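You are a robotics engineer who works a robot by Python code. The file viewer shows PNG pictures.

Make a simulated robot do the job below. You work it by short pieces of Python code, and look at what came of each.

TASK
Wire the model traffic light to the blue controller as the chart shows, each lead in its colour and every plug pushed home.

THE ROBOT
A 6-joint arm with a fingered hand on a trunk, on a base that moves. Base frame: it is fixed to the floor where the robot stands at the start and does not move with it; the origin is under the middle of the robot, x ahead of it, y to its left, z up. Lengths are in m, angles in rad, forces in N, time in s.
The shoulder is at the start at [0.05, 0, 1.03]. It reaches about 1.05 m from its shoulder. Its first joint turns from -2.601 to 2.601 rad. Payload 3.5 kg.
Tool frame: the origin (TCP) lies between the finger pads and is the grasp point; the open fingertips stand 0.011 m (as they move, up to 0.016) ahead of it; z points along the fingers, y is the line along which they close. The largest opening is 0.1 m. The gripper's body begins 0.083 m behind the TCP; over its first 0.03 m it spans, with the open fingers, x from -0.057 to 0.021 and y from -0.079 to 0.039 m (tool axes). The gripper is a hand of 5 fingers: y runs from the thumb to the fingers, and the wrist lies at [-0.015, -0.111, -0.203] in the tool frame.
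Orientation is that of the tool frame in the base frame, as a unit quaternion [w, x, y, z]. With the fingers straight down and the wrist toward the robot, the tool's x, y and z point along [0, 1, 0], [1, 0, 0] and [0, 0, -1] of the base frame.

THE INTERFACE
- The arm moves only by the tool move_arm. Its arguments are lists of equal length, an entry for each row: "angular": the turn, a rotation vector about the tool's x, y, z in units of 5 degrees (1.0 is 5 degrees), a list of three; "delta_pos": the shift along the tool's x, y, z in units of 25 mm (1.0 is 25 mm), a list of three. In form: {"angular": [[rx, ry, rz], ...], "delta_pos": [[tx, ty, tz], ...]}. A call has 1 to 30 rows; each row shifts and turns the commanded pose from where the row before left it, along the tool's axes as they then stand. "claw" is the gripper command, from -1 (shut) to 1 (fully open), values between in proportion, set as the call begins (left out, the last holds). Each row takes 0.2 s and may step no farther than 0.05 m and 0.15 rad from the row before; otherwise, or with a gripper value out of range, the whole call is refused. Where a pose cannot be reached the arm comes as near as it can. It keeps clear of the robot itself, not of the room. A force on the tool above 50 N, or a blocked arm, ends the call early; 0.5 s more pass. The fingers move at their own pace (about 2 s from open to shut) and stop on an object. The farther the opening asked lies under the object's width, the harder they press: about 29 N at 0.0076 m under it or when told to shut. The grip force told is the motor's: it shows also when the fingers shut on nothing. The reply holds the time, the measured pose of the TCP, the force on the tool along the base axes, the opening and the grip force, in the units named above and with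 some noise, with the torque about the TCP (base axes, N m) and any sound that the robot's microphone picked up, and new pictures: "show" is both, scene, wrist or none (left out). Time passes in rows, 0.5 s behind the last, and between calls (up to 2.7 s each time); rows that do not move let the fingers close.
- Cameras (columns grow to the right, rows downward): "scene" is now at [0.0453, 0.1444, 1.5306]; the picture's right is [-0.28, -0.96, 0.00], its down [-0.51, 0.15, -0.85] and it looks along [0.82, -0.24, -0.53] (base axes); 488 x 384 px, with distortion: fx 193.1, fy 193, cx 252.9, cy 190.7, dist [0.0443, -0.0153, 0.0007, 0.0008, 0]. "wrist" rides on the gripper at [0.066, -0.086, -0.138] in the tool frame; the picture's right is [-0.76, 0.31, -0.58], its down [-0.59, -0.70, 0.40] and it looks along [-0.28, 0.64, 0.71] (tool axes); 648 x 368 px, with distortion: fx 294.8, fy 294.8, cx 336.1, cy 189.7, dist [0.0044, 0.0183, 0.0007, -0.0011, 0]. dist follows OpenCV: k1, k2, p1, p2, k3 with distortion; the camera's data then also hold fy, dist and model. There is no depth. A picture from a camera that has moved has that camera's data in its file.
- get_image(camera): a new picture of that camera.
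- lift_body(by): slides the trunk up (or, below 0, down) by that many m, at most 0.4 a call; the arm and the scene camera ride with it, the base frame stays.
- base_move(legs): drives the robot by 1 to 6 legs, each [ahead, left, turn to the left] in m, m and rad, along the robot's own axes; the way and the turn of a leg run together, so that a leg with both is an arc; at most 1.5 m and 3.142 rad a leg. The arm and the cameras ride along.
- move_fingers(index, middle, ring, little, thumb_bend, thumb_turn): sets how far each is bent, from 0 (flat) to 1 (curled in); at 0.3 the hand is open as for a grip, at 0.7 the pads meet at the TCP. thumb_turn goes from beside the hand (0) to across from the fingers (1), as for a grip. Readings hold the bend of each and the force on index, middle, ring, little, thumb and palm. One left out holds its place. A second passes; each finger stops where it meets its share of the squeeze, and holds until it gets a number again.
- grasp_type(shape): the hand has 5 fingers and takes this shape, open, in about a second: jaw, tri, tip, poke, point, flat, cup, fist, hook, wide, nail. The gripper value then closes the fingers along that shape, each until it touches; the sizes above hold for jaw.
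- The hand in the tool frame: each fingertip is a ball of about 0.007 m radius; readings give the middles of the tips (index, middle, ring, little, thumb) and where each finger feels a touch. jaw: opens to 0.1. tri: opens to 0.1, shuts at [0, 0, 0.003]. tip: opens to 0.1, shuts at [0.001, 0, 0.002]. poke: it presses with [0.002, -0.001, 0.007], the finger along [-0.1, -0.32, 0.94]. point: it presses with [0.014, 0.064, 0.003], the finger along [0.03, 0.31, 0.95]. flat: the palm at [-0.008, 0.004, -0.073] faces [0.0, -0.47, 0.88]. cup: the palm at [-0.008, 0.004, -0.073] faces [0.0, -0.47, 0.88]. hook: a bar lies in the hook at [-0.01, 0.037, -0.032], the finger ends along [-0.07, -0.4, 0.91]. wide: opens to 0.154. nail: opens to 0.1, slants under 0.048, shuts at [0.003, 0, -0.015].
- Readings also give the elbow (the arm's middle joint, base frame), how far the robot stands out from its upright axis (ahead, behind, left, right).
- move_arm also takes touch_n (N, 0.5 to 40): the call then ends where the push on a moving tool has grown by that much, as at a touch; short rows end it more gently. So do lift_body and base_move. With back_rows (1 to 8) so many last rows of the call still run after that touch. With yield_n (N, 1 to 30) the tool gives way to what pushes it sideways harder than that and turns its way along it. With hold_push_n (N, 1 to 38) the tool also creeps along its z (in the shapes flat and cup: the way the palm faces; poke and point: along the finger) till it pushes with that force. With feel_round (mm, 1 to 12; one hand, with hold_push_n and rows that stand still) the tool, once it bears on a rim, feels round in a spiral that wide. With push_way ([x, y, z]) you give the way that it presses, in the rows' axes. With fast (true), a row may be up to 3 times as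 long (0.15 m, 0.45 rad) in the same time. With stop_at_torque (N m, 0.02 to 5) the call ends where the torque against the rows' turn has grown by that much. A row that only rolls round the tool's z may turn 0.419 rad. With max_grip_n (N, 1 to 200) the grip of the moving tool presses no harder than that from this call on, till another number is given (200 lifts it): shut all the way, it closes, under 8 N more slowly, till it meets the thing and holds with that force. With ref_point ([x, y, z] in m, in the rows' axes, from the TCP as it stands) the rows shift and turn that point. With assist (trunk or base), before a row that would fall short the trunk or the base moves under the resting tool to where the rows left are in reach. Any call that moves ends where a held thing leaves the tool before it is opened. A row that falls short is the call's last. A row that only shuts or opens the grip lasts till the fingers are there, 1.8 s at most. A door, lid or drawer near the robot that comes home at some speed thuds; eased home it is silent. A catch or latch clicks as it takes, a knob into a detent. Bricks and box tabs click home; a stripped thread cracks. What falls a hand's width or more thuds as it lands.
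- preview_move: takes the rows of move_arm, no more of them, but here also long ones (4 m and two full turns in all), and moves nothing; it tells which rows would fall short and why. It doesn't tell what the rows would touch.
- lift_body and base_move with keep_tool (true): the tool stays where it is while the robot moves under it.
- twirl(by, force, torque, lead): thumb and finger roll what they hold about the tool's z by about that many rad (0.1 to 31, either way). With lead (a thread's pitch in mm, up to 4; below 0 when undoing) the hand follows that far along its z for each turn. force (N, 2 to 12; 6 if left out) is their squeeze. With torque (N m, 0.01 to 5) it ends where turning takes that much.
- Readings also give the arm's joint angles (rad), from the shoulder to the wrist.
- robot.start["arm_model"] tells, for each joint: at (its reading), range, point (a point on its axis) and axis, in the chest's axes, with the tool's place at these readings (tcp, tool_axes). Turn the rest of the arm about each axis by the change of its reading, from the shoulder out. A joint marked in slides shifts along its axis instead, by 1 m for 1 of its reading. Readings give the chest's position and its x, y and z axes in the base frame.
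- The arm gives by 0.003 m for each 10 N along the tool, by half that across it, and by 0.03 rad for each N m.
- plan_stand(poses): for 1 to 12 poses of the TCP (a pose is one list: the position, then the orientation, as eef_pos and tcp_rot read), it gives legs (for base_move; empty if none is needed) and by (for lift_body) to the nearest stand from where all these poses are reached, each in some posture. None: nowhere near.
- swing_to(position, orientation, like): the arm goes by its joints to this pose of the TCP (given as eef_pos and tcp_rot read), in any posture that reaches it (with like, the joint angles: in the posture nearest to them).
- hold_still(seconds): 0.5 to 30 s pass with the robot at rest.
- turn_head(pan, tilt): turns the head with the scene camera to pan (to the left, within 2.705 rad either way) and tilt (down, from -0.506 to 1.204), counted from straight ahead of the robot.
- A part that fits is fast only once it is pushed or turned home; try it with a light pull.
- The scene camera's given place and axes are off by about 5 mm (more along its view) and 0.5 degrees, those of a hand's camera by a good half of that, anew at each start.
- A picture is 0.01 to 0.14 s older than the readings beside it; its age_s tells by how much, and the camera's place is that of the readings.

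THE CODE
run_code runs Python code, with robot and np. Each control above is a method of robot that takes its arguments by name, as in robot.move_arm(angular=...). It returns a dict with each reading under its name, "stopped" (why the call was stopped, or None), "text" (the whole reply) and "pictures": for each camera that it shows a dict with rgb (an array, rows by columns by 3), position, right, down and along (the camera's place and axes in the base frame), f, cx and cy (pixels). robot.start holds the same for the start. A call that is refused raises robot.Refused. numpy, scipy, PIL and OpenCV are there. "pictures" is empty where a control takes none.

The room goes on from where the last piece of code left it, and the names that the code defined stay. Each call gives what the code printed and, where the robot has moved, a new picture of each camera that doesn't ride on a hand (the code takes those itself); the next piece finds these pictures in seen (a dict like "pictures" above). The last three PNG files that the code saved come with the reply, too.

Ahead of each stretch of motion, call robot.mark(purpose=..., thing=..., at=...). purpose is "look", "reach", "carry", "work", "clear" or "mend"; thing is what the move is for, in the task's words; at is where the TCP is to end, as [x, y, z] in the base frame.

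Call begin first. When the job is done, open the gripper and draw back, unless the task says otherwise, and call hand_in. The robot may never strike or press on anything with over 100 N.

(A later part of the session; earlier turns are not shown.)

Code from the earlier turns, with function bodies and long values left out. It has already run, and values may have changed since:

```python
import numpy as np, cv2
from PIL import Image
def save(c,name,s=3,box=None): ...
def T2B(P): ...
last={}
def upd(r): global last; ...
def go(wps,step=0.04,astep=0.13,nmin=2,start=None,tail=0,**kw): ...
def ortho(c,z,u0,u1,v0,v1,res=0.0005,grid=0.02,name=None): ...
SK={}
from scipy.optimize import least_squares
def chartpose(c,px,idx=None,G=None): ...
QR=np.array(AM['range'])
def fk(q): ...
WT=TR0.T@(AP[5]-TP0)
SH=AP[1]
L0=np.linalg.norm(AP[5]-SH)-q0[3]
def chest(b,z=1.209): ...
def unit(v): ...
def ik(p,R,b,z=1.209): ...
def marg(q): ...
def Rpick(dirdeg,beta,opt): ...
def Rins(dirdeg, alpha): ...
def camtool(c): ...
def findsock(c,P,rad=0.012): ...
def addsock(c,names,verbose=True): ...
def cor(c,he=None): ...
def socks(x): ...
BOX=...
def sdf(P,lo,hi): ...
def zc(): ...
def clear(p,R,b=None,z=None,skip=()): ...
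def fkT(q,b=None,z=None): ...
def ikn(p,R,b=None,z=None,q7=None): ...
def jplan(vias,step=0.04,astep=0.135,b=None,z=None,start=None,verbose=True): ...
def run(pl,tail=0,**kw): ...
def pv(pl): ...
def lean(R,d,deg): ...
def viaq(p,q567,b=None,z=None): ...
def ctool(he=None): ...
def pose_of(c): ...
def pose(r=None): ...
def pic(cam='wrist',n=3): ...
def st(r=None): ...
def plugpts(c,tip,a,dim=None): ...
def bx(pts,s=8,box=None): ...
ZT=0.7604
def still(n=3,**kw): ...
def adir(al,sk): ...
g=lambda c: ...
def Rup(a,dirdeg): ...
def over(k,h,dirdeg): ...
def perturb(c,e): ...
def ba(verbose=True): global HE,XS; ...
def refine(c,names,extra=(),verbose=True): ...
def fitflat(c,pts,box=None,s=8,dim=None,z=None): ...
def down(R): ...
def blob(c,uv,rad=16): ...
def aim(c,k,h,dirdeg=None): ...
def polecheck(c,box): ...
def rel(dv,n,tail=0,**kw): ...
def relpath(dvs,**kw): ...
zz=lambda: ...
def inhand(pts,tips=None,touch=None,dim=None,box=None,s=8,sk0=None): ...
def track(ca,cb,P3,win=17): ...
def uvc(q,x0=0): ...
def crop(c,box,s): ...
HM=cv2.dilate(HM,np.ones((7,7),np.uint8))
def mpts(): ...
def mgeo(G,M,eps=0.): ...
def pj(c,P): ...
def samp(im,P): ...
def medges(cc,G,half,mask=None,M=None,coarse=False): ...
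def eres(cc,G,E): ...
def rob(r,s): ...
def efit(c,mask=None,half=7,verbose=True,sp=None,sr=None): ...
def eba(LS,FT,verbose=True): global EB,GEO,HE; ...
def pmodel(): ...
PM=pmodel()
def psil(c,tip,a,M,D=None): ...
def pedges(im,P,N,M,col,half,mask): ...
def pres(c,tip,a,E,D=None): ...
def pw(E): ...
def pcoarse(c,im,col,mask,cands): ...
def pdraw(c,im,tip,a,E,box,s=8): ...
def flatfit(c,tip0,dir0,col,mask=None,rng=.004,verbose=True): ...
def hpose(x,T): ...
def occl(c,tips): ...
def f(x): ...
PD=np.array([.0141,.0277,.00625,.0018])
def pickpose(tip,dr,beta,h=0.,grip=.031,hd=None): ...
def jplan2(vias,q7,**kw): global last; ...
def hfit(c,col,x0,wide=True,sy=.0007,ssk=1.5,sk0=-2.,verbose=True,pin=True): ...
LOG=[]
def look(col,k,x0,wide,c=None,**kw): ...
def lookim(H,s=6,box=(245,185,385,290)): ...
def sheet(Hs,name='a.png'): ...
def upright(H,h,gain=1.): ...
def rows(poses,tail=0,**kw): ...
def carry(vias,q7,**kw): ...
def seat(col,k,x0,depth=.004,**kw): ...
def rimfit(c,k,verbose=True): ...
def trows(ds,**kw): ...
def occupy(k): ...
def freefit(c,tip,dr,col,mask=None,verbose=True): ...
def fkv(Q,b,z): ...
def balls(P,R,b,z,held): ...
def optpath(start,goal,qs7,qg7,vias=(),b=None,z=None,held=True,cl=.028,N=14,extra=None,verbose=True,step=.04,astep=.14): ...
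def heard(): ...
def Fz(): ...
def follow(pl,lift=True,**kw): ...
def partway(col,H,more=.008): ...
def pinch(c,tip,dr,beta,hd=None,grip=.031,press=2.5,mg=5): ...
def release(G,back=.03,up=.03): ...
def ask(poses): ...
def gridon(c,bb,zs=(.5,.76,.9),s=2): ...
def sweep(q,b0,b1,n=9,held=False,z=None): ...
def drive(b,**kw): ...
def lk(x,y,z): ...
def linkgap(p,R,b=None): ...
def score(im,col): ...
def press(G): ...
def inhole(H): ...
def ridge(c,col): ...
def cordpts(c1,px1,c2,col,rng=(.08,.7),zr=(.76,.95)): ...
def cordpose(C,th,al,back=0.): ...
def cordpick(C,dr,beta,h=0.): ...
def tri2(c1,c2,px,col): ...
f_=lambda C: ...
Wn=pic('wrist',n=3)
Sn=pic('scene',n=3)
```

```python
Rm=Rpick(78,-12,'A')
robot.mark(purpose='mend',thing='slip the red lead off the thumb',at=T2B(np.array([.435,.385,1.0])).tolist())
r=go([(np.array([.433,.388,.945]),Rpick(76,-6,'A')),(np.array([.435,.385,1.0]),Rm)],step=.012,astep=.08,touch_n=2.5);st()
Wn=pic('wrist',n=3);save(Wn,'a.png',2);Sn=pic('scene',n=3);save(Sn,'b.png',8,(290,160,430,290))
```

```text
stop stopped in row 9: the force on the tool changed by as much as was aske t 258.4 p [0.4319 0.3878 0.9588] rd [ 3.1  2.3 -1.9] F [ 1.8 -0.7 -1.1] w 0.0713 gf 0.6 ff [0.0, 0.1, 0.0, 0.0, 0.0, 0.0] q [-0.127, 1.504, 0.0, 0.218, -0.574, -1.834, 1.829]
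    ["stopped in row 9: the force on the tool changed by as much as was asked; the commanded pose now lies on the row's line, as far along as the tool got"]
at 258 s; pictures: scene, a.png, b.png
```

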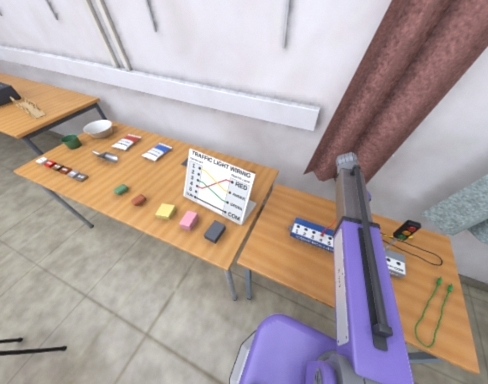

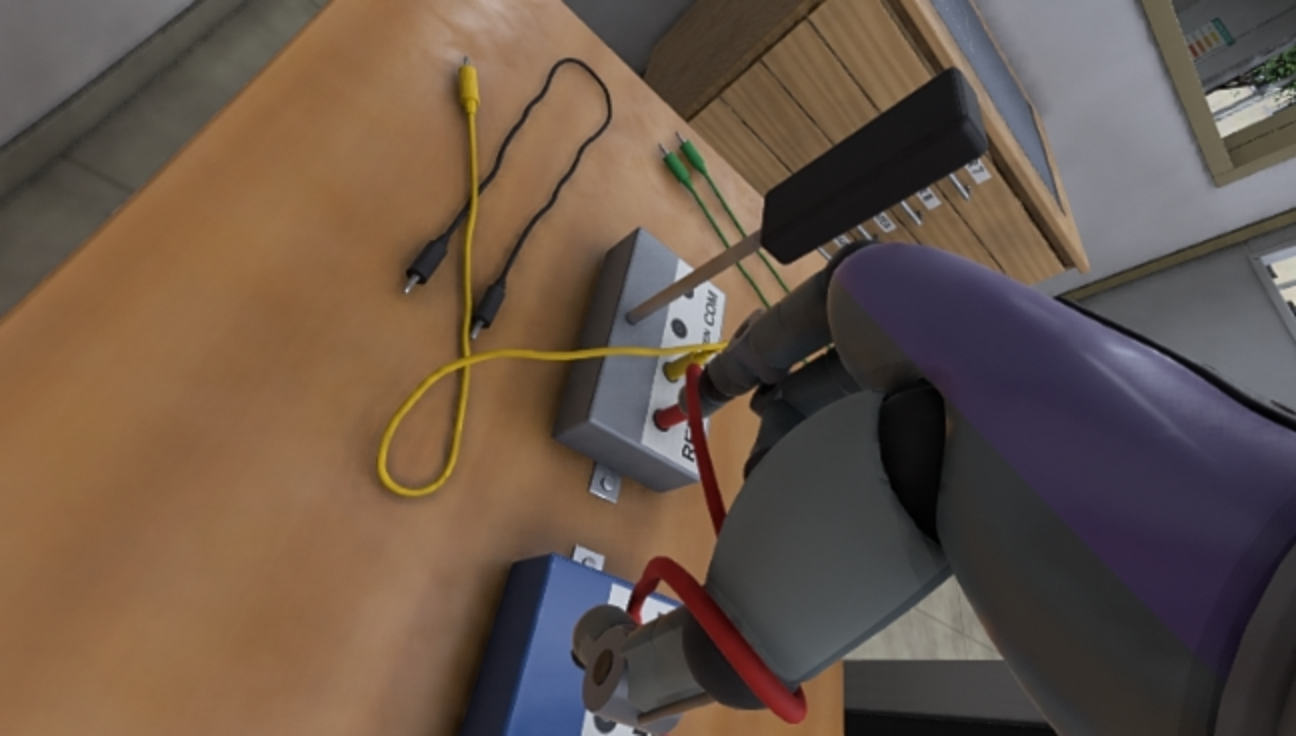

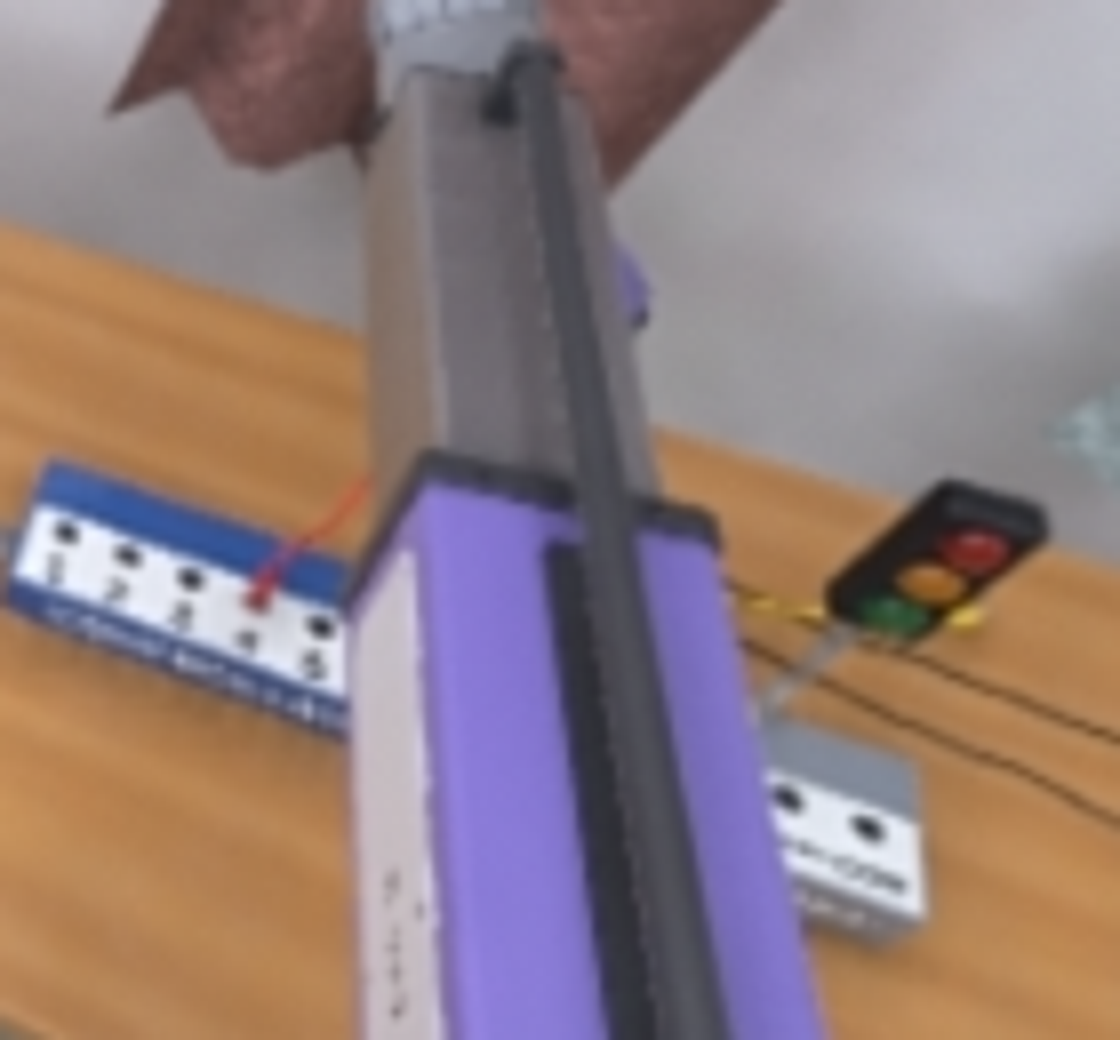

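```python
print({k:last[k] for k in last if k not in('pictures','text')})
r=upd(robot.get_image(camera='wrist')) if False else robot.get_image(camera='wrist')
print({k:r[k] for k in r if k not in('pictures','text')})
Wn=pic('wrist',n=3);save(Wn,'a.png',5,(260,150,450,368));print(pose())
```

```text
{'stopped': "stopped in row 9: the force on the tool changed by as much as was asked; the commanded pose now lies on the row's line, as far along as the tool got", 't': 258.4, 'eef_pos': [1.3222, -0.139, 0.9569], 'tcp_rot': [0.02, 0.964, 0.259, -0.066], 'wrist_force': [0.7, -1.8, -1.1], 'ft_torque': [0.0, 0.03, -0.03], 'gripper_width': 0.0713, 'gripper_force': 0.6, 'shape': 'nail', 'bend': [0.43, 0.93, 0.95, 0.97, 0.42, 1.0], 'finger forces': [0.0, 0.1, 0.0, 0.0, 0.0, 0.0], 'fingertips': [[0.0001, 0.0406, 0.0028], [-0.0081, -0.0121, -0.0351], [-0.0229, -0.0182, -0.0428], [-0.0337, -0.0173, -0.0514], [0.0003, -0.0411, 0.0018]], 'joint angles': [-0.127, 1.504, 0.0, 0.218, -0.574, -1.834, 1.829], 'elbow': [1.2134, -0.1155, 1.1673], "joints allow a turn about the tool's z of": [0.349, -2.967], 'trunk travel left (down, up)': [-0.704, 0.006], 'robot x, y, heading': [0.8016, -0.6134, 0.757], 'stands out': [0.832, 0.333, 0.316, 0.318], 'chest position': [0.7993, -0.6122, 1.2094], 'chest axes': [[0.7251, 0.6886, -0.001], [-0.6886, 0.7251, -0.0008], [0.0002, 0.0013, 1.0]], 'head pan, tilt': [0.401, 0.848], 'stopped in row 9': "the force on the tool changed by as much as was asked; the commanded pose now lies on the row's line, as far along as the tool got"}
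{'stopped': None, 'taken': ''}
(array([0.4319, 0.3878, 0.9588]), array([[ 0.228 ,  0.9732, -0.0316],
       [ 0.9641, -0.2301, -0.1327],
       [-0.1364, -0.0002, -0.9907]]))
at 258 s; pictures: a.png
```

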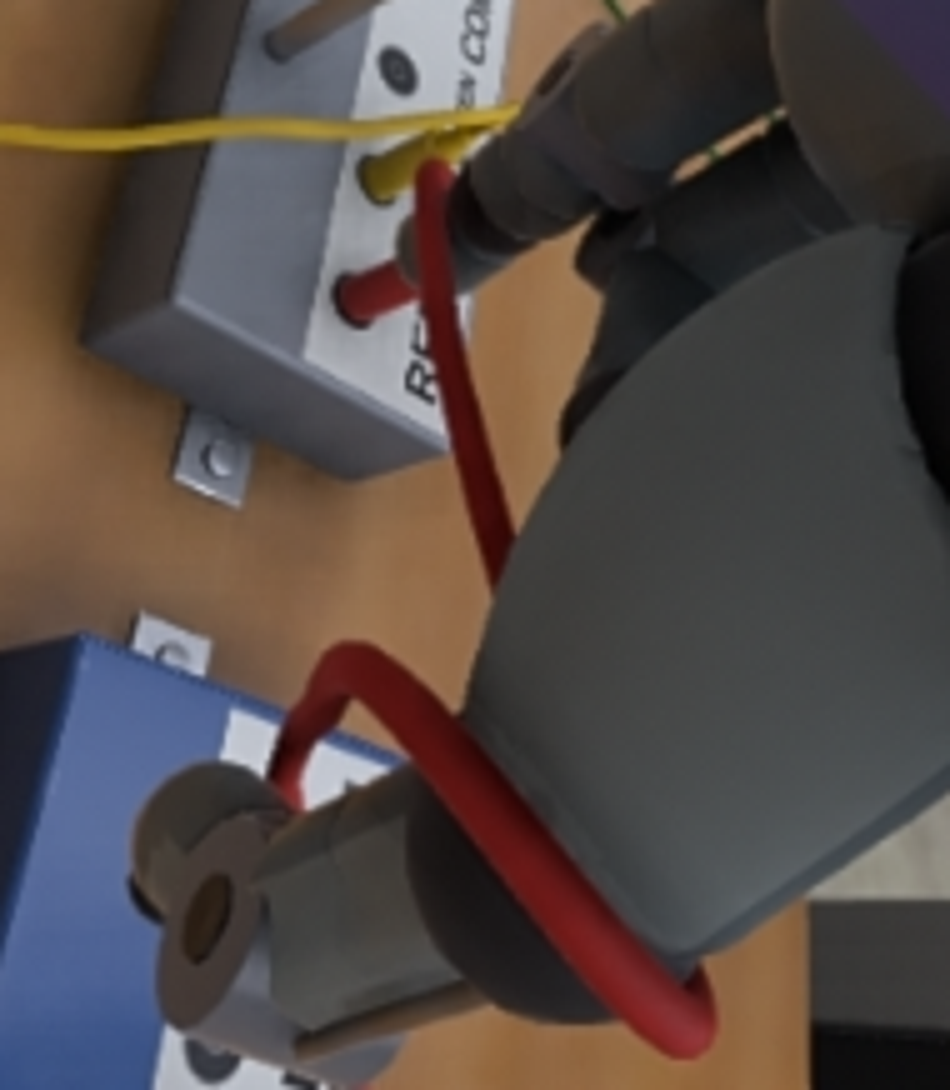

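```python
p,R=pose();tg=p+[.058,-.03,-.02];Rm=Rpick(78,-14,'A');print(ikn(tg,Rm,q7=2),clear(tg,Rm)[:4])
robot.mark(purpose='mend',thing='slip the red lead off the thumb',at=T2B(tg).tolist())
r=go([(tg,Rm)],step=.018,astep=.08,claw=.9,max_grip_n=15);st()
Wn=pic('wrist',n=3);save(Wn,'a.png',2);Sn=pic('scene',n=3);save(Sn,'b.png',8,(290,160,430,290))
```

```text
[-0.0501  1.467   0.      0.2042 -0.5829 -1.834   1.7006] [(0.053, 'archY', 'idx'), (0.069, 'head', 'idx'), (0.084, 'pole', 'idx'), (0.088, 'archR', 'idx')]
stop None t 259.9 p [0.4924 0.3591 0.9383] rd [ 1.7  0.9 -0.1] F [ 0.3 -0.3 -0.5] w 0.0964 gf 0.0 ff [0.0, 0.0, 0.1, 0.1, 0.0, 0.0] q [-0.042, 1.468, 0.0, 0.206, -0.597, -1.833, 1.695]
at 260 s; pictures: scene, a.png, b.png
```

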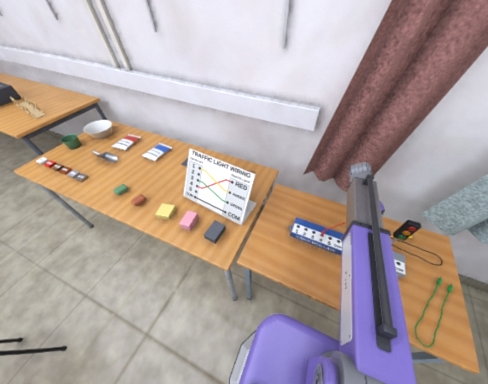

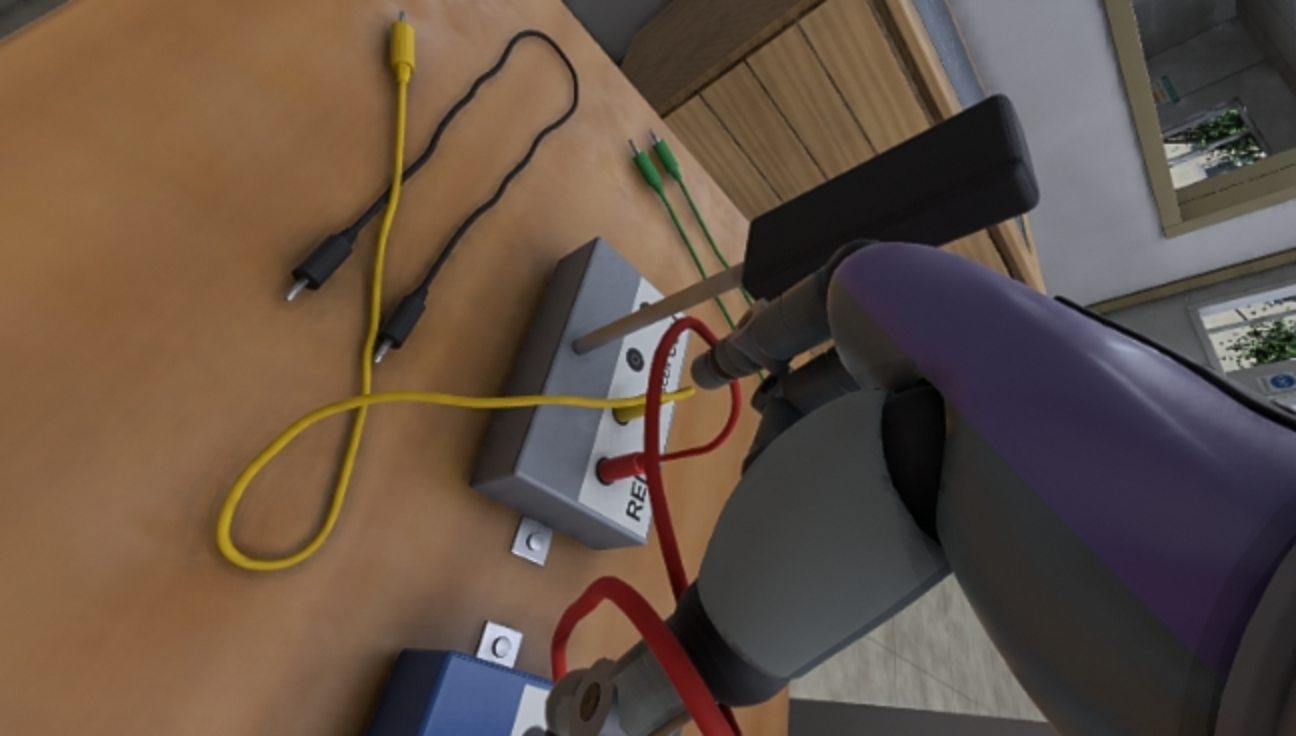

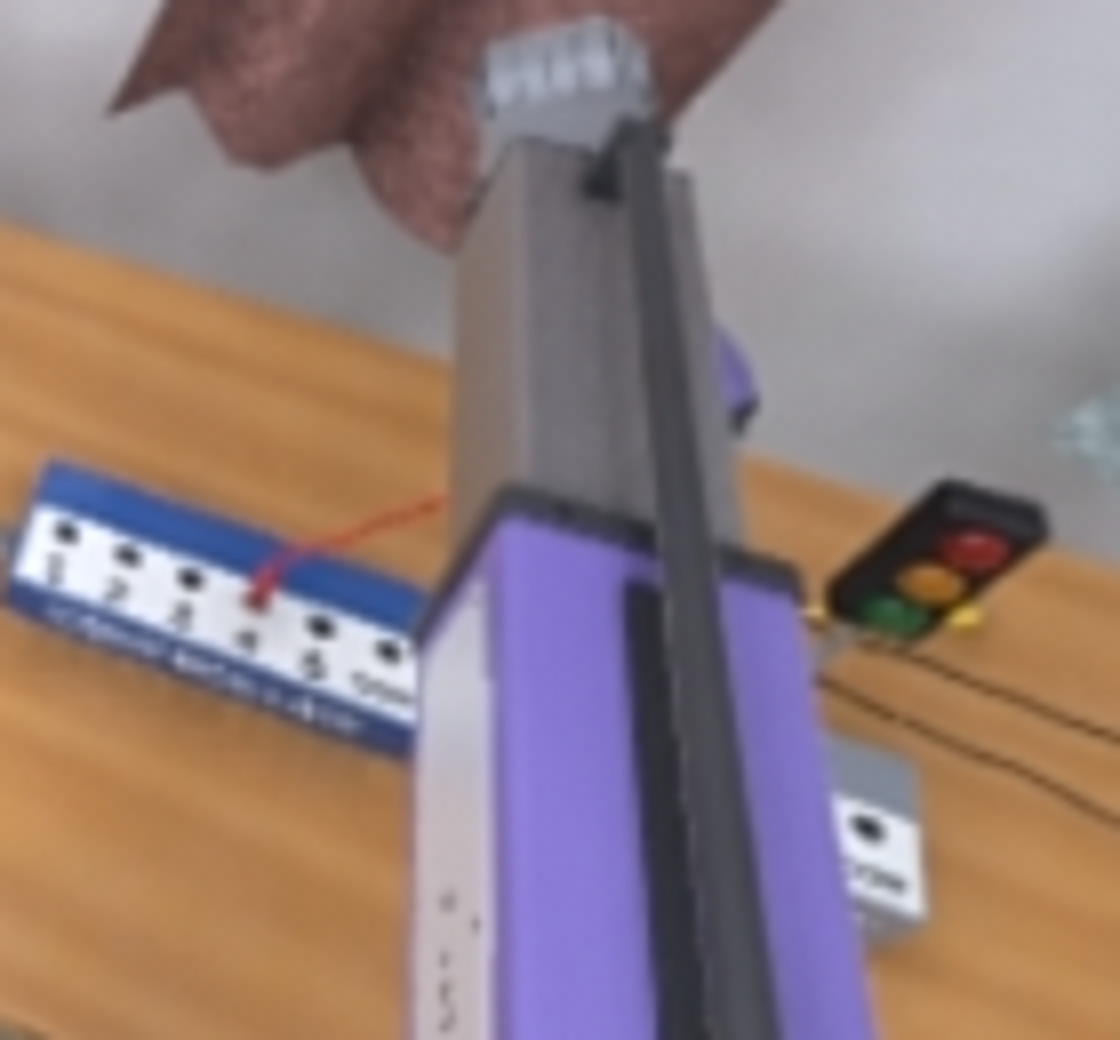

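```python
p,R=pose();tg=p+[.012,.008,.075];print(ikn(tg,R,q7=2),clear(tg,R)[:4])
robot.mark(purpose='mend',thing='slip the red lead off the thumb',at=T2B(tg).tolist())
r=upd(robot.move_fingers(thumb_bend=.08));st();print(last['fingertips'])
W1_=pic('wrist',n=2);save(W1_,'a.png',2)
r=go([(tg,R)],step=.01,astep=.08,touch_n=2.5);st()
Wn=pic('wrist',n=3);save(Wn,'b.png',2);Sn=pic('scene',n=3);save(Sn,'c.png',8,(290,160,430,290))
```

```text
[-0.0317  1.5743  0.      0.2094 -0.6191 -1.913   1.6206] [(0.063, 'head', 'idx'), (0.115, 'archY', 'idx'), (0.115, 'pole', 'idx'), (0.146, 'curt', 'cam')]
stop None t 260.9 p [0.4922 0.3592 0.9384] rd [ 1.8  0.9 -0. ] F [-0.2  0.  -0. ] w 0.1034 gf 0.0 ff [0.0, 0.0, 0.1, 0.1, 0.0, 0.0] q [-0.042, 1.468, 0.0, 0.206, -0.597, -1.833, 1.696]
[[0.0006, 0.0533, -0.0001], [-0.0099, -0.012, -0.0325], [-0.0236, -0.0174, -0.0412], [-0.0337, -0.0152, -0.0491], [-0.0009, -0.0651, 0.001]]
stop stopped in row 5: the held thing left the tool; the commanded pose is  t 263.1 p [0.4972 0.3611 0.9742] rd [ 1.6  2.4 -1.3] F [0.3 0.4 0. ] w 0.1035 gf 0.0 ff [0.0, 0.0, 0.0, 0.1, 0.1, 0.1] q [-0.035, 1.518, 0.0, 0.206, -0.607, -1.869, 1.66]
    ['stopped in row 5: the held thing left the tool; the commanded pose is now the measured one']
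at 264 s; pictures: scene, a.png, b.png, c.png
```

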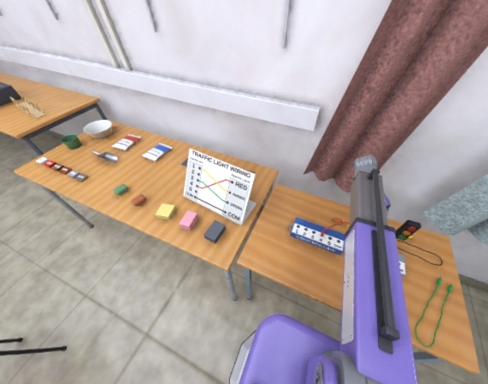

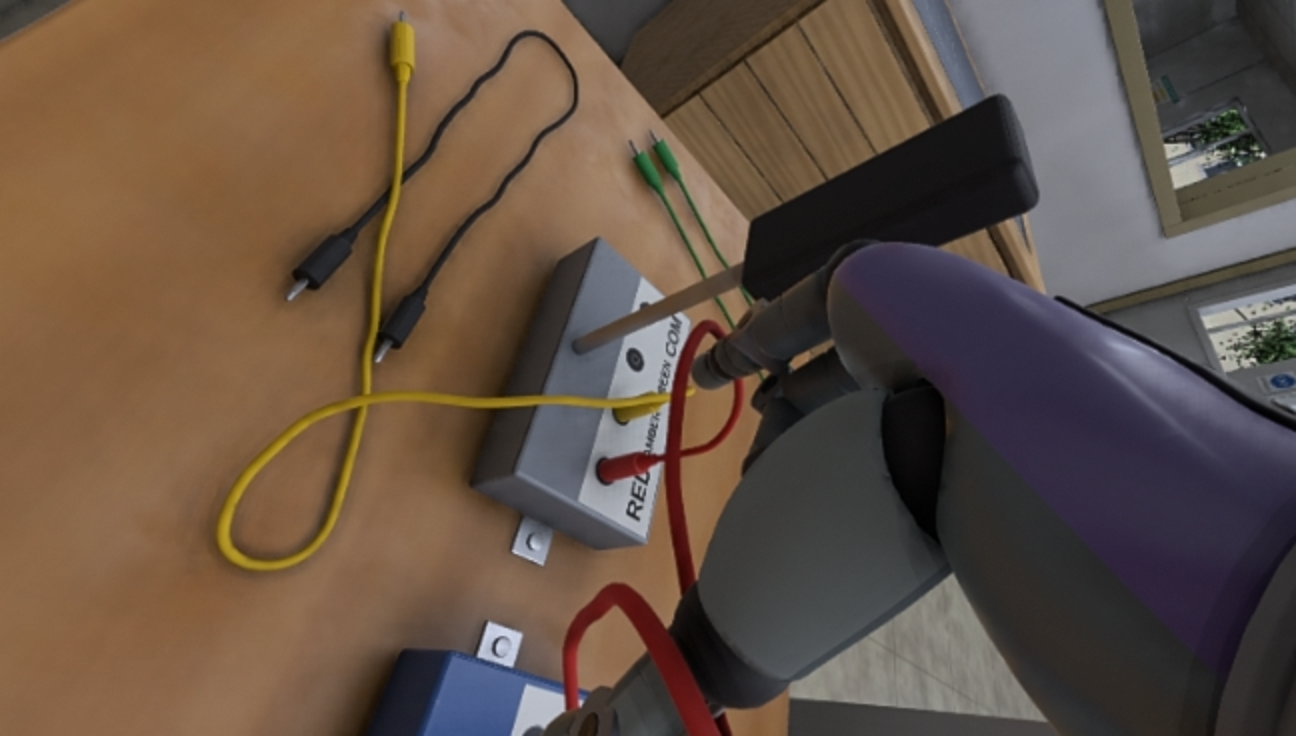

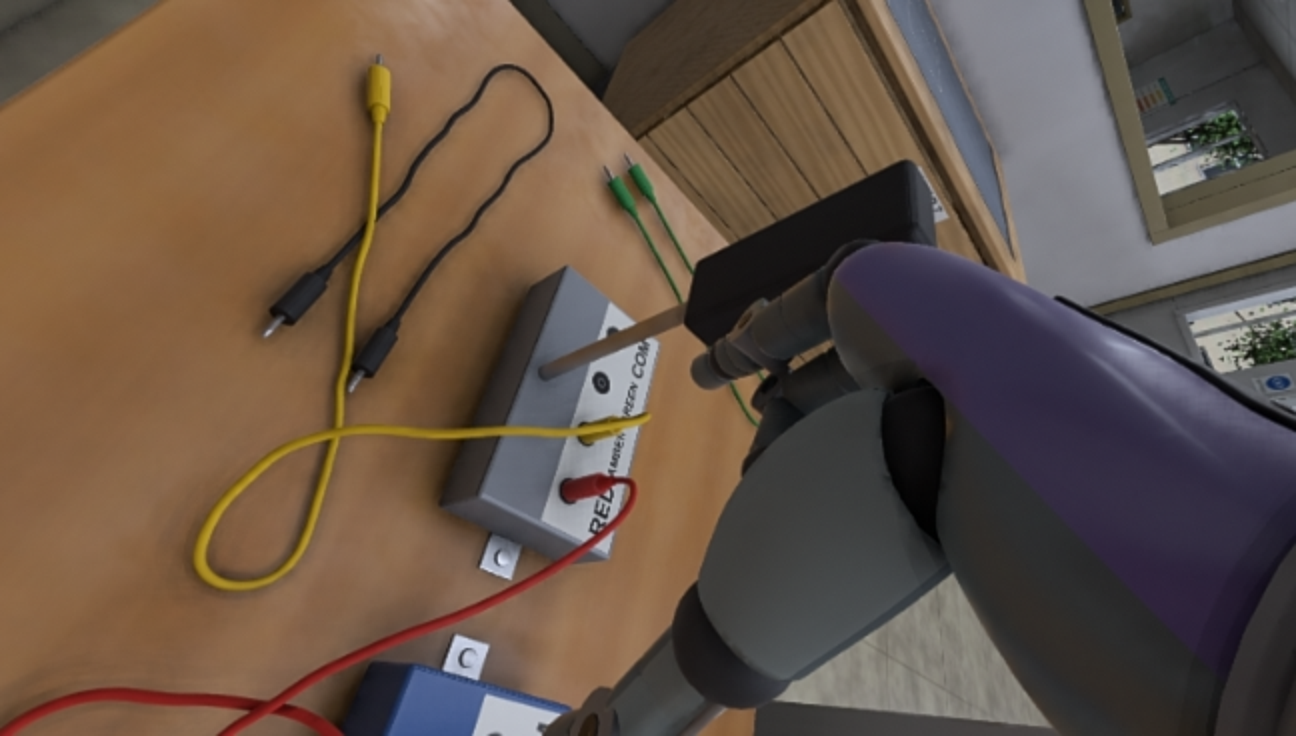

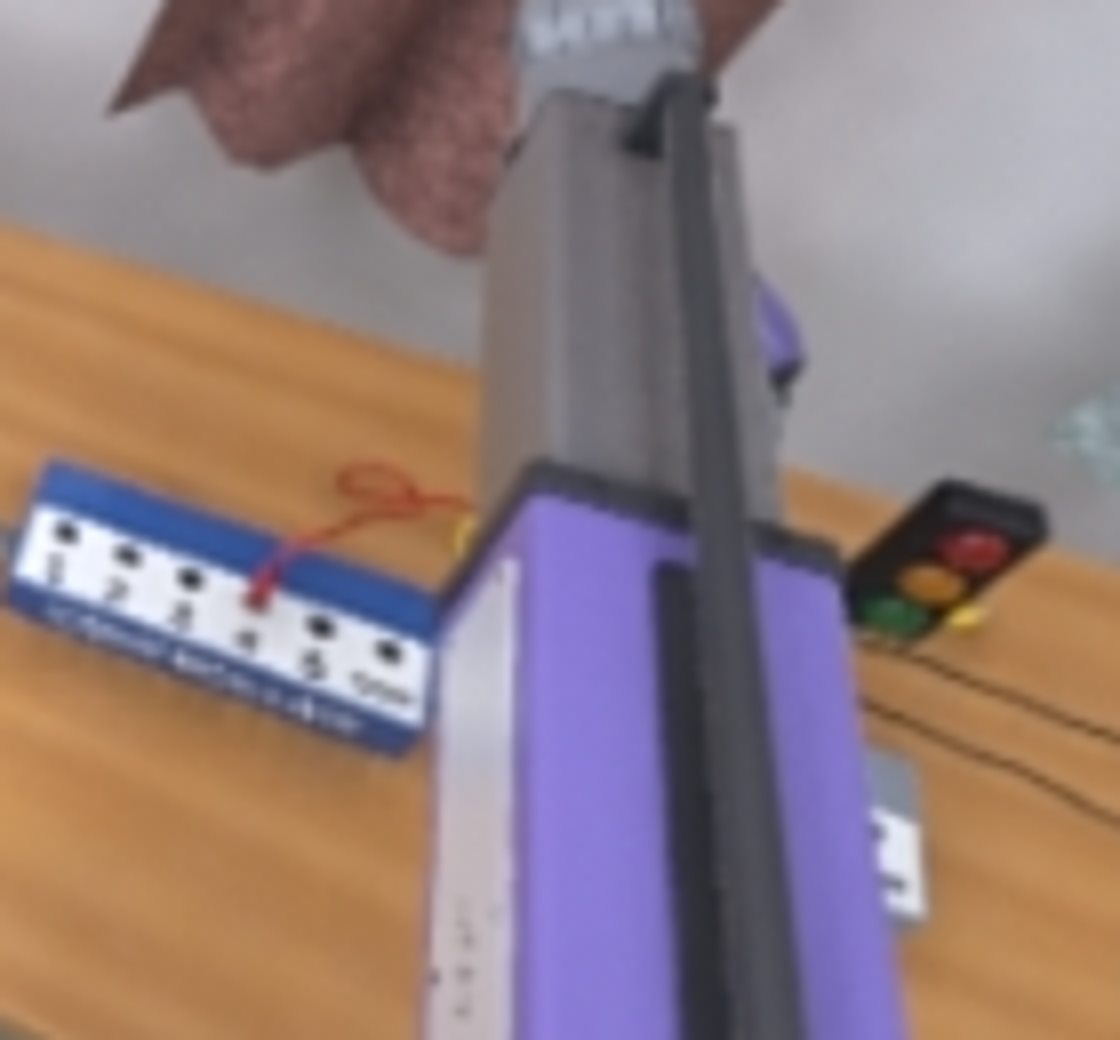

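```python
def gapfit(c,k,col,mask=None,verbose=True):
    """c: efit-ed camera; gap between the plug body and the box top"""
    mask=HM if mask is None else mask;im=c['rgb'];a=np.array([0,0,-1.]);mk=lambda x:(SK[k]+[x[0],x[1],x[2]-PD[0]],a)
    x=pcoarse(c,im,col,mask,[(x,*mk(x)) for x in[np.array([0,0,g_]) for g_ in np.arange(-.001,.008,.0005)]])
    for hf,s_ in((2.,.8),(1.5,.4),(1.25,.3)):
        E=pedges(im,*psil(c,*mk(x),PM),PM,col,hf,mask);kp=E[0][:,0]<3;E=tuple(e[kp] for e in E)
        x=least_squares(lambda x:np.r_[rob(pres(c,*mk(x),E),s_)/pw(E),x[:2]/.0002],x,x_scale=.001,max_nfev=15).x
    if verbose: print(k,'xy,gap mm',(x*1000).round(1),np.bincount(E[0][:,0].astype(int),minlength=3))
    q=pj(c,[SK[k]+[0,0,.012]])[0].astype(int);bb=(max(q[0]-32,0),max(q[1]-25,0),min(q[0]+32,648),min(q[1]+25,368))
    return x,pdraw(c,im,*mk(x),E,bb,10)
Wn=pic(n=6);Wq=efit(Wn)
o1=gapfit(Wq,'RED','red');o2=gapfit(Wq,'AMB','yellow')
Image.fromarray(np.hstack([o1[1],o2[1]])).save('a.png');save(Wn,'b.png',12,(260,190,340,265))
for H in LOG[-8:]:
    print(H['k'],H.keys())
```

```text
efit n 143 inl 0.98 med 0.1 tcp shift [ 0.1  1.2 -0.7] rot [ 2.7 -1.3  0.9]
RED xy,gap mm [ 0.2  0.1 -2.6] [36 10  5]
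AMB xy,gap mm [ 0.1  0.1 -2.9] [36  6  6]
RED dict_keys(['x', 'tip', 'a', 'E', 'n', 'inl', 'im', 'c', 'p', 'R', 'T', 'A', 'k', 'off', 'tilt', 'ok'])
RED dict_keys(['x', 'tip', 'a', 'E', 'n', 'inl', 'im', 'c', 'p', 'R', 'T', 'A', 'k', 'off', 'tilt', 'ok'])
RED dict_keys(['x', 'tip', 'a', 'E', 'n', 'inl', 'im', 'c', 'p', 'R', 'T', 'A', 'k', 'off', 'tilt', 'ok'])
RED dict_keys(['x', 'tip', 'a', 'E', 'n', 'inl', 'im', 'c', 'k', 'dn', 'ow', 'gap', 'p', 'R', 'c1', 'c2'])
AMB dict_keys(['x', 'tip', 'a', 'E', 'n', 'inl', 'im', 'c', 'p', 'R', 'T', 'A', 'k', 'off', 'tilt', 'ok'])
AMB dict_keys(['x', 'tip', 'a', 'E', 'n', 'inl', 'im', 'c', 'p', 'R', 'T', 'A', 'k', 'off', 'tilt', 'ok'])
AMB dict_keys(['x', 'tip', 'a', 'E', 'n', 'inl', 'im', 'c', 'p', 'R', 'T', 'A', 'k', 'off', 'tilt', 'ok'])
AMB dict_keys(['x', 'tip', 'a', 'E', 'n', 'inl', 'im', 'c', 'k', 'dn', 'ow', 'gap', 'p', 'R', 'c1', 'c2'])
at 264 s; pictures: a.png, b.png
```

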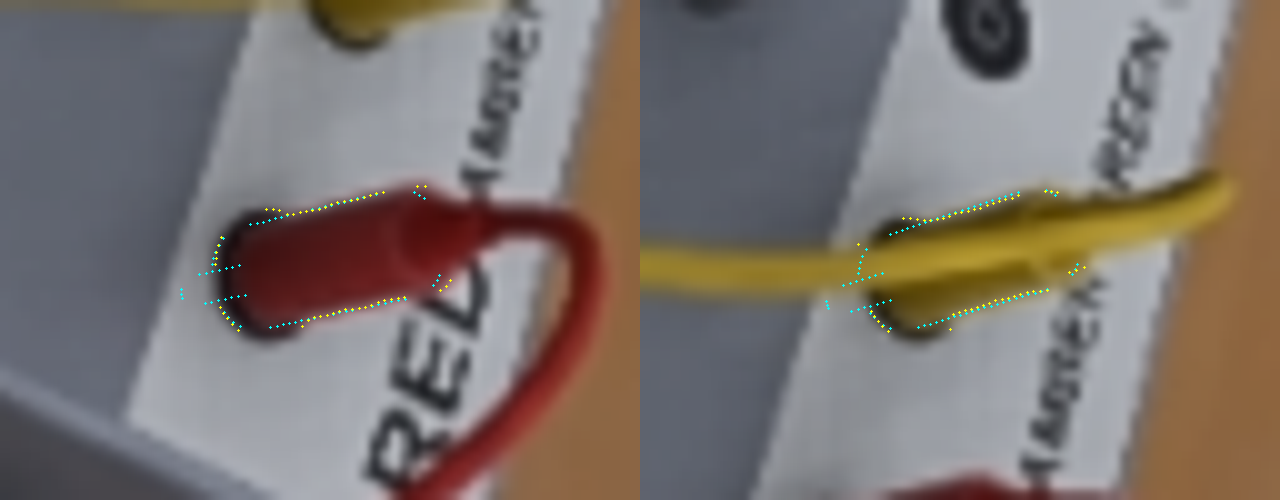

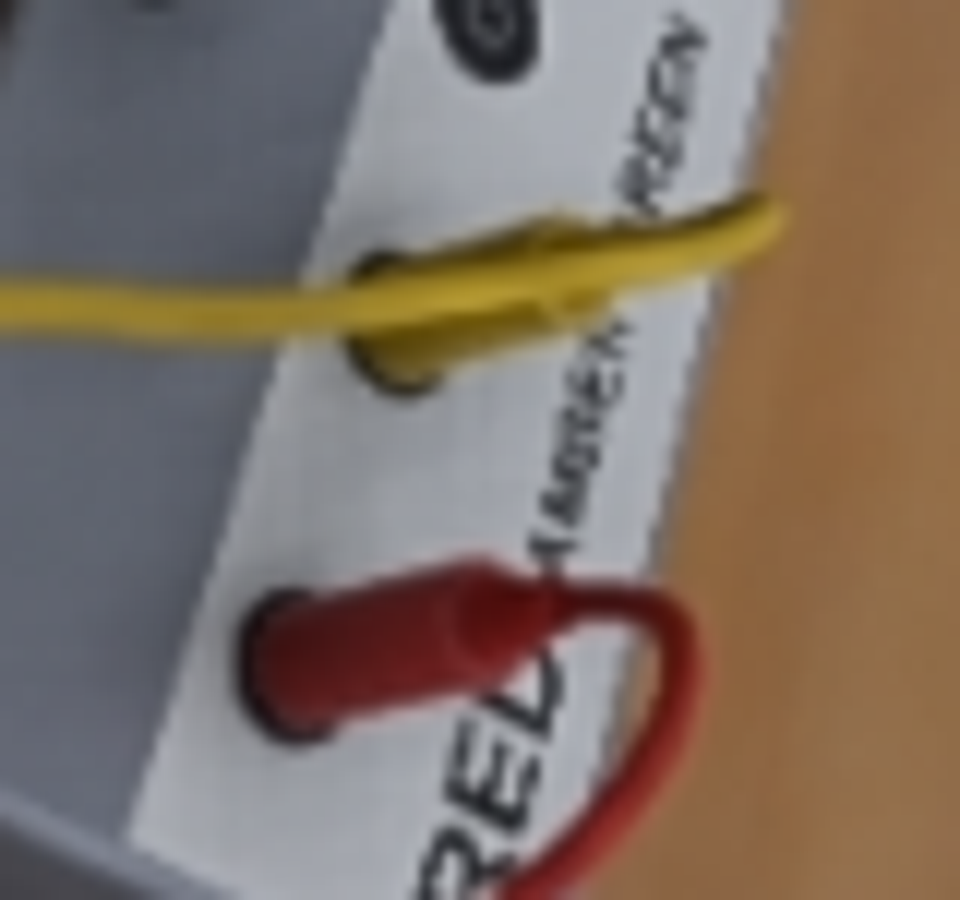

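```python
print(QR, SH, L0, WT)
im=ortho(Wq,ZT+.004,.36,.96,.18,.56,res=.0005,grid=.04,name='a.png')
```

```text
[[-2.5656  2.5656]
 [ 0.6632  2.4085]
 [ 0.      0.    ]
 [ 0.      0.3316]
 [-2.8623  2.8623]
 [-2.0071  2.0071]
 [-3.002   3.002 ]] [ 0.0492 -0.0001  0.0004] 0.47998547908652156 [-0.015  -0.1111 -0.2029]
at 264 s; pictures: a.png
```

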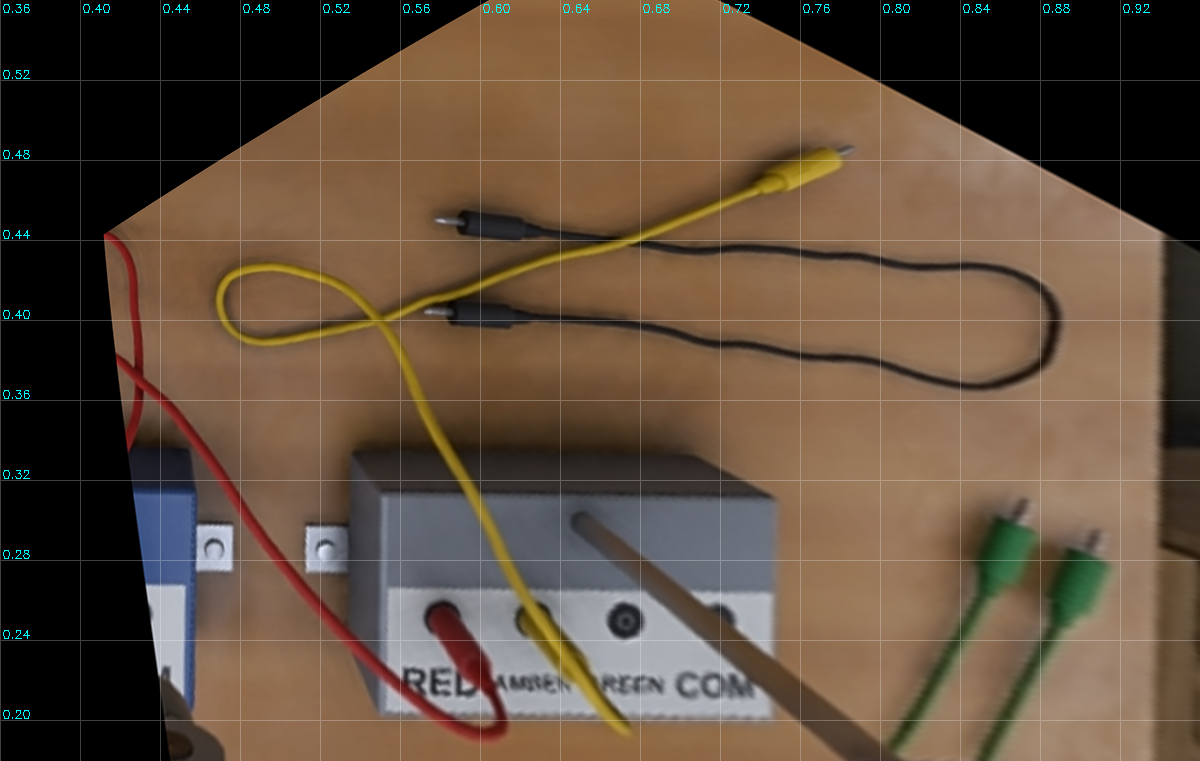

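```python
tA,dA,E=flatfit(Wq,[.786,.485,.7667],22,'yellow',None,.004)
BOX['archR']=([0.44,0.27,0.8],[0.572,0.33,0.895]);BOX['arch4']=([0.34,0.275,0.8],[0.42,0.35,0.895]);BOX['loopR']=([0.35,0.33,0.76],[0.46,0.46,0.85])
for b in [(.40,-.018,90),(.36,-.018,90),(.40,-.08,90),(.36,-.08,90),(.36,-.14,90),(.33,-.2,90),(.44,-.018,90)]:
    for hd in (22,12):
        p,R=pickpose(tA,dA,23.5,0,hd=hd);q=ikn(p,R,b);print(b,hd,q.round(2),round(marg(q),3),linkgap(p,R,b),clear(p,R,b,skip=('table',))[:2])
for b in [(.40,-.018,90),(.40,-.1,90),(.40,-.2,90),(.40,-.3,90),(.40,-.36,90),(.5,-.36,90)]:
    for th in (50,70,85,100,115):
        p,R=over('1',0,th);q=ikn(p,R,b);print(b,th,q.round(2),round(marg(q),3),clear(p,R,b,skip=('ctrl',))[:2])
```

```text
flat tip [0.7838 0.4868 0.7666] dir 24.7 n [34 10  4  2  3] mean res [0.14, 0.02, 0.73, 0.53, -0.19]
(0.4, -0.018, 90) 22 [ 0.42  1.11  0.    0.14 -0.72 -1.41  2.71] 0.297 0.018 [(0.016, 'head', 'link'), (0.054, 'pole', 'link')]
(0.4, -0.018, 90) 12 [ 0.43  1.13  0.    0.17 -0.66 -1.52  2.81] 0.191 0.015 [(0.013, 'head', 'link'), (0.057, 'pole', 'link')]
(0.36, -0.018, 90) 22 [ 0.49  1.12  0.    0.16 -0.74 -1.39  2.65] 0.348 0.031 [(0.028, 'head', 'link'), (0.058, 'archY', 'link')]
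(0.36, -0.018, 90) 12 [ 0.49  1.14  0.    0.18 -0.68 -1.5   2.76] 0.241 0.029 [(0.028, 'head', 'link'), (0.065, 'archY', 'link')]
(0.4, -0.08, 90) 22 [ 0.38  1.15  0.    0.2  -0.71 -1.47  2.71] 0.293 0.009 [(0.007, 'head', 'link'), (0.043, 'pole', 'link')]
(0.4, -0.08, 90) 12 [ 0.39  1.16  0.    0.22 -0.65 -1.57  2.82] 0.183 0.006 [(0.004, 'head', 'link'), (0.046, 'pole', 'link')]
(0.36, -0.08, 90) 22 [ 0.44  1.16  0.    0.21 -0.73 -1.44  2.66] 0.34 0.022 [(0.02, 'head', 'link'), (0.051, 'archY', 'link')]
(0.36, -0.08, 90) 12 [ 0.44  1.17  0.    0.23 -0.67 -1.55  2.77] 0.229 0.019 [(0.016, 'head', 'link'), (0.052, 'pole', 'link')]
(0.36, -0.14, 90) 22 [ 0.4   1.19  0.    0.26 -0.71 -1.48  2.67] 0.334 0.014 [(0.011, 'head', 'link'), (0.043, 'pole', 'link')]
(0.36, -0.14, 90) 12 [ 0.41  1.2   0.    0.28 -0.65 -1.59  2.78] 0.22 0.011 [(0.01, 'head', 'link'), (0.043, 'pole', 'link')]
(0.33, -0.2, 90) 22 [ 0.41  1.22  0.    0.32 -0.71 -1.5   2.64] 0.04 0.015 [(0.015, 'head', 'link'), (0.039, 'pole', 'link')]
(0.33, -0.2, 90) 12 [ 0.41  1.23  0.    0.35 -0.66 -1.61  2.76] -0.076 0.012 [(0.009, 'head', 'link'), (0.041, 'pole', 'link')]
(0.44, -0.018, 90) 22 [ 0.35  1.1   0.    0.13 -0.7  -1.45  2.76] 0.244 0.004 [(0.001, 'head', 'link'), (0.047, 'pole', 'link')]
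(0.44, -0.018, 90) 12 [ 0.36  1.12  0.    0.15 -0.64 -1.55  2.86] 0.139 0.001 [(-0.002, 'head', 'link'), (0.049, 'pole', 'link')]
(0.4, -0.018, 90) 50 [-1.33  0.61  0.   -0.13 -1.58 -1.21  1.19] -0.634 [(0.044, 'table', 'cam'), (0.081, 'arch4', 'thumb')]
(0.4, -0.018, 90) 70 [-1.18  0.44  0.   -0.16 -2.13 -1.02  1.45] -0.802 [(0.044, 'table', 'cam'), (0.069, 'arch4', 'thumb')]
(0.4, -0.018, 90) 85 [-0.82  0.35  0.   -0.17 -2.87 -0.95  1.74] -0.864 [(0.044, 'table', 'cam'), (0.063, 'arch4', 'thumb')]
(0.4, -0.018, 90) 100 [-0.31  0.36  0.   -0.17  2.51 -0.99  2.05] -0.859 [(0.044, 'table', 'cam'), (0.054, 'arch4', 'thumb')]
(0.4, -0.018, 90) 115 [ 0.01  0.46  0.   -0.16  1.85 -1.12  2.3 ] -0.787 [(0.029, 'arch4', 'adp'), (0.044, 'table', 'cam')]
(0.4, -0.1, 90) 50 [-0.99  0.69  0.   -0.11 -1.84 -1.    1.15] -0.533 [(0.044, 'table', 'cam'), (0.081, 'arch4', 'thumb')]
(0.4, -0.1, 90) 70 [-0.75  0.57  0.   -0.14 -2.55 -0.79  1.52] -0.686 [(0.044, 'table', 'cam'), (0.069, 'arch4', 'thumb')]
(0.4, -0.1, 90) 85 [-0.46  0.54  0.   -0.14  2.96 -0.76  1.93] -0.721 [(0.044, 'table', 'cam'), (0.063, 'arch4', 'thumb')]
(0.4, -0.1, 90) 100 [-0.18  0.58  0.   -0.14  2.24 -0.87  2.3 ] -0.679 [(0.044, 'table', 'cam'), (0.054, 'arch4', 'thumb')]
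(0.4, -0.1, 90) 115 [ 0.    0.66  0.   -0.11  1.75 -1.07  2.52] -0.567 [(0.029, 'arch4', 'adp'), (0.044, 'table', 'cam')]
(0.4, -0.2, 90) 50 [-0.71  0.81  0.   -0.06 -2.   -0.78  1.08] -0.305 [(0.044, 'table', 'cam'), (0.081, 'arch4', 'thumb')]
(0.4, -0.2, 90) 70 [-0.49  0.74  0.   -0.09 -2.84 -0.56  1.62] -0.435 [(0.044, 'table', 'cam'), (0.069, 'arch4', 'thumb')]
(0.4, -0.2, 90) 85 [-0.29  0.74  0.   -0.09  2.62 -0.6   2.19] -0.441 [(0.044, 'table', 'cam'), (0.063, 'arch4', 'thumb')]
(0.4, -0.2, 90) 100 [-0.12  0.78  0.   -0.07  2.02 -0.8   2.56] -0.366 [(0.044, 'table', 'cam'), (0.054, 'arch4', 'thumb')]
(0.4, -0.2, 90) 115 [ 0.    0.85  0.   -0.04  1.65 -1.05  2.73] -0.223 [(0.029, 'arch4', 'adp'), (0.044, 'table', 'cam')]
(0.4, -0.3, 90) 50 [-0.54  0.93  0.    0.   -2.05 -0.61  1.01] 0.007 [(0.044, 'table', 'cam'), (0.081, 'arch4', 'thumb')]
(0.4, -0.3, 90) 70 [-0.36  0.89  0.   -0.02 -3.06 -0.4   1.77] -0.195 [(0.044, 'table', 'cam'), (0.069, 'arch4', 'thumb')]
(0.4, -0.3, 90) 85 [-0.21  0.9   0.   -0.02  2.34 -0.51  2.46] -0.086 [(0.044, 'table', 'cam'), (0.063, 'arch4', 'thumb')]
(0.4, -0.3, 90) 100 [-0.09  0.93  0.    0.    1.85 -0.77  2.77] 0.01 [(0.044, 'table', 'cam'), (0.054, 'arch4', 'thumb')]
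(0.4, -0.3, 90) 115 [ 0.    0.97  0.    0.03  1.58 -1.04  2.88] 0.126 [(0.029, 'arch4', 'adp'), (0.044, 'table', 'cam')]
(0.4, -0.36, 90) 50 [-0.47  0.99  0.    0.04 -2.05 -0.53  0.96] 0.223 [(0.044, 'table', 'cam'), (0.081, 'arch4', 'thumb')]
(0.4, -0.36, 90) 70 [-0.31  0.96  0.    0.03  3.09 -0.33  1.88] -0.228 [(0.044, 'table', 'cam'), (0.069, 'arch4', 'thumb')]
(0.4, -0.36, 90) 85 [-0.18  0.97  0.    0.03  2.19 -0.48  2.61] 0.15 [(0.044, 'table', 'cam'), (0.063, 'arch4', 'thumb')]
(0.4, -0.36, 90) 100 [-0.07  1.    0.    0.05  1.77 -0.76  2.86] 0.138 [(0.044, 'table', 'cam'), (0.054, 'arch4', 'thumb')]
(0.4, -0.36, 90) 115 [ 0.    1.03  0.    0.09  1.54 -1.04  2.94] 0.057 [(0.029, 'arch4', 'adp'), (0.044, 'table', 'cam')]
(0.5, -0.36, 90) 50 [-0.65  1.04  0.    0.09 -1.8  -0.66  0.78] 0.375 [(0.044, 'table', 'cam'), (0.081, 'arch4', 'thumb')]
(0.5, -0.36, 90) 70 [-0.52  1.    0.    0.06 -2.54 -0.33  1.32] 0.294 [(0.044, 'table', 'cam'), (0.069, 'arch4', 'thumb')]
(0.5, -0.36, 90) 85 [-0.4   1.    0.    0.05  2.57 -0.33  2.33] 0.271 [(0.044, 'table', 'cam'), (0.063, 'arch4', 'thumb')]
(0.5, -0.36, 90) 100 [-0.29  1.01  0.    0.07  1.93 -0.58  2.81] 0.192 [(0.044, 'table', 'cam'), (0.054, 'arch4', 'thumb')]
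(0.5, -0.36, 90) 115 [-0.2   1.04  0.    0.09  1.64 -0.87  2.95] 0.051 [(0.029, 'arch4', 'adp'), (0.044, 'table', 'cam')]
at 264 s; pictures: none, as the robot has not moved
```

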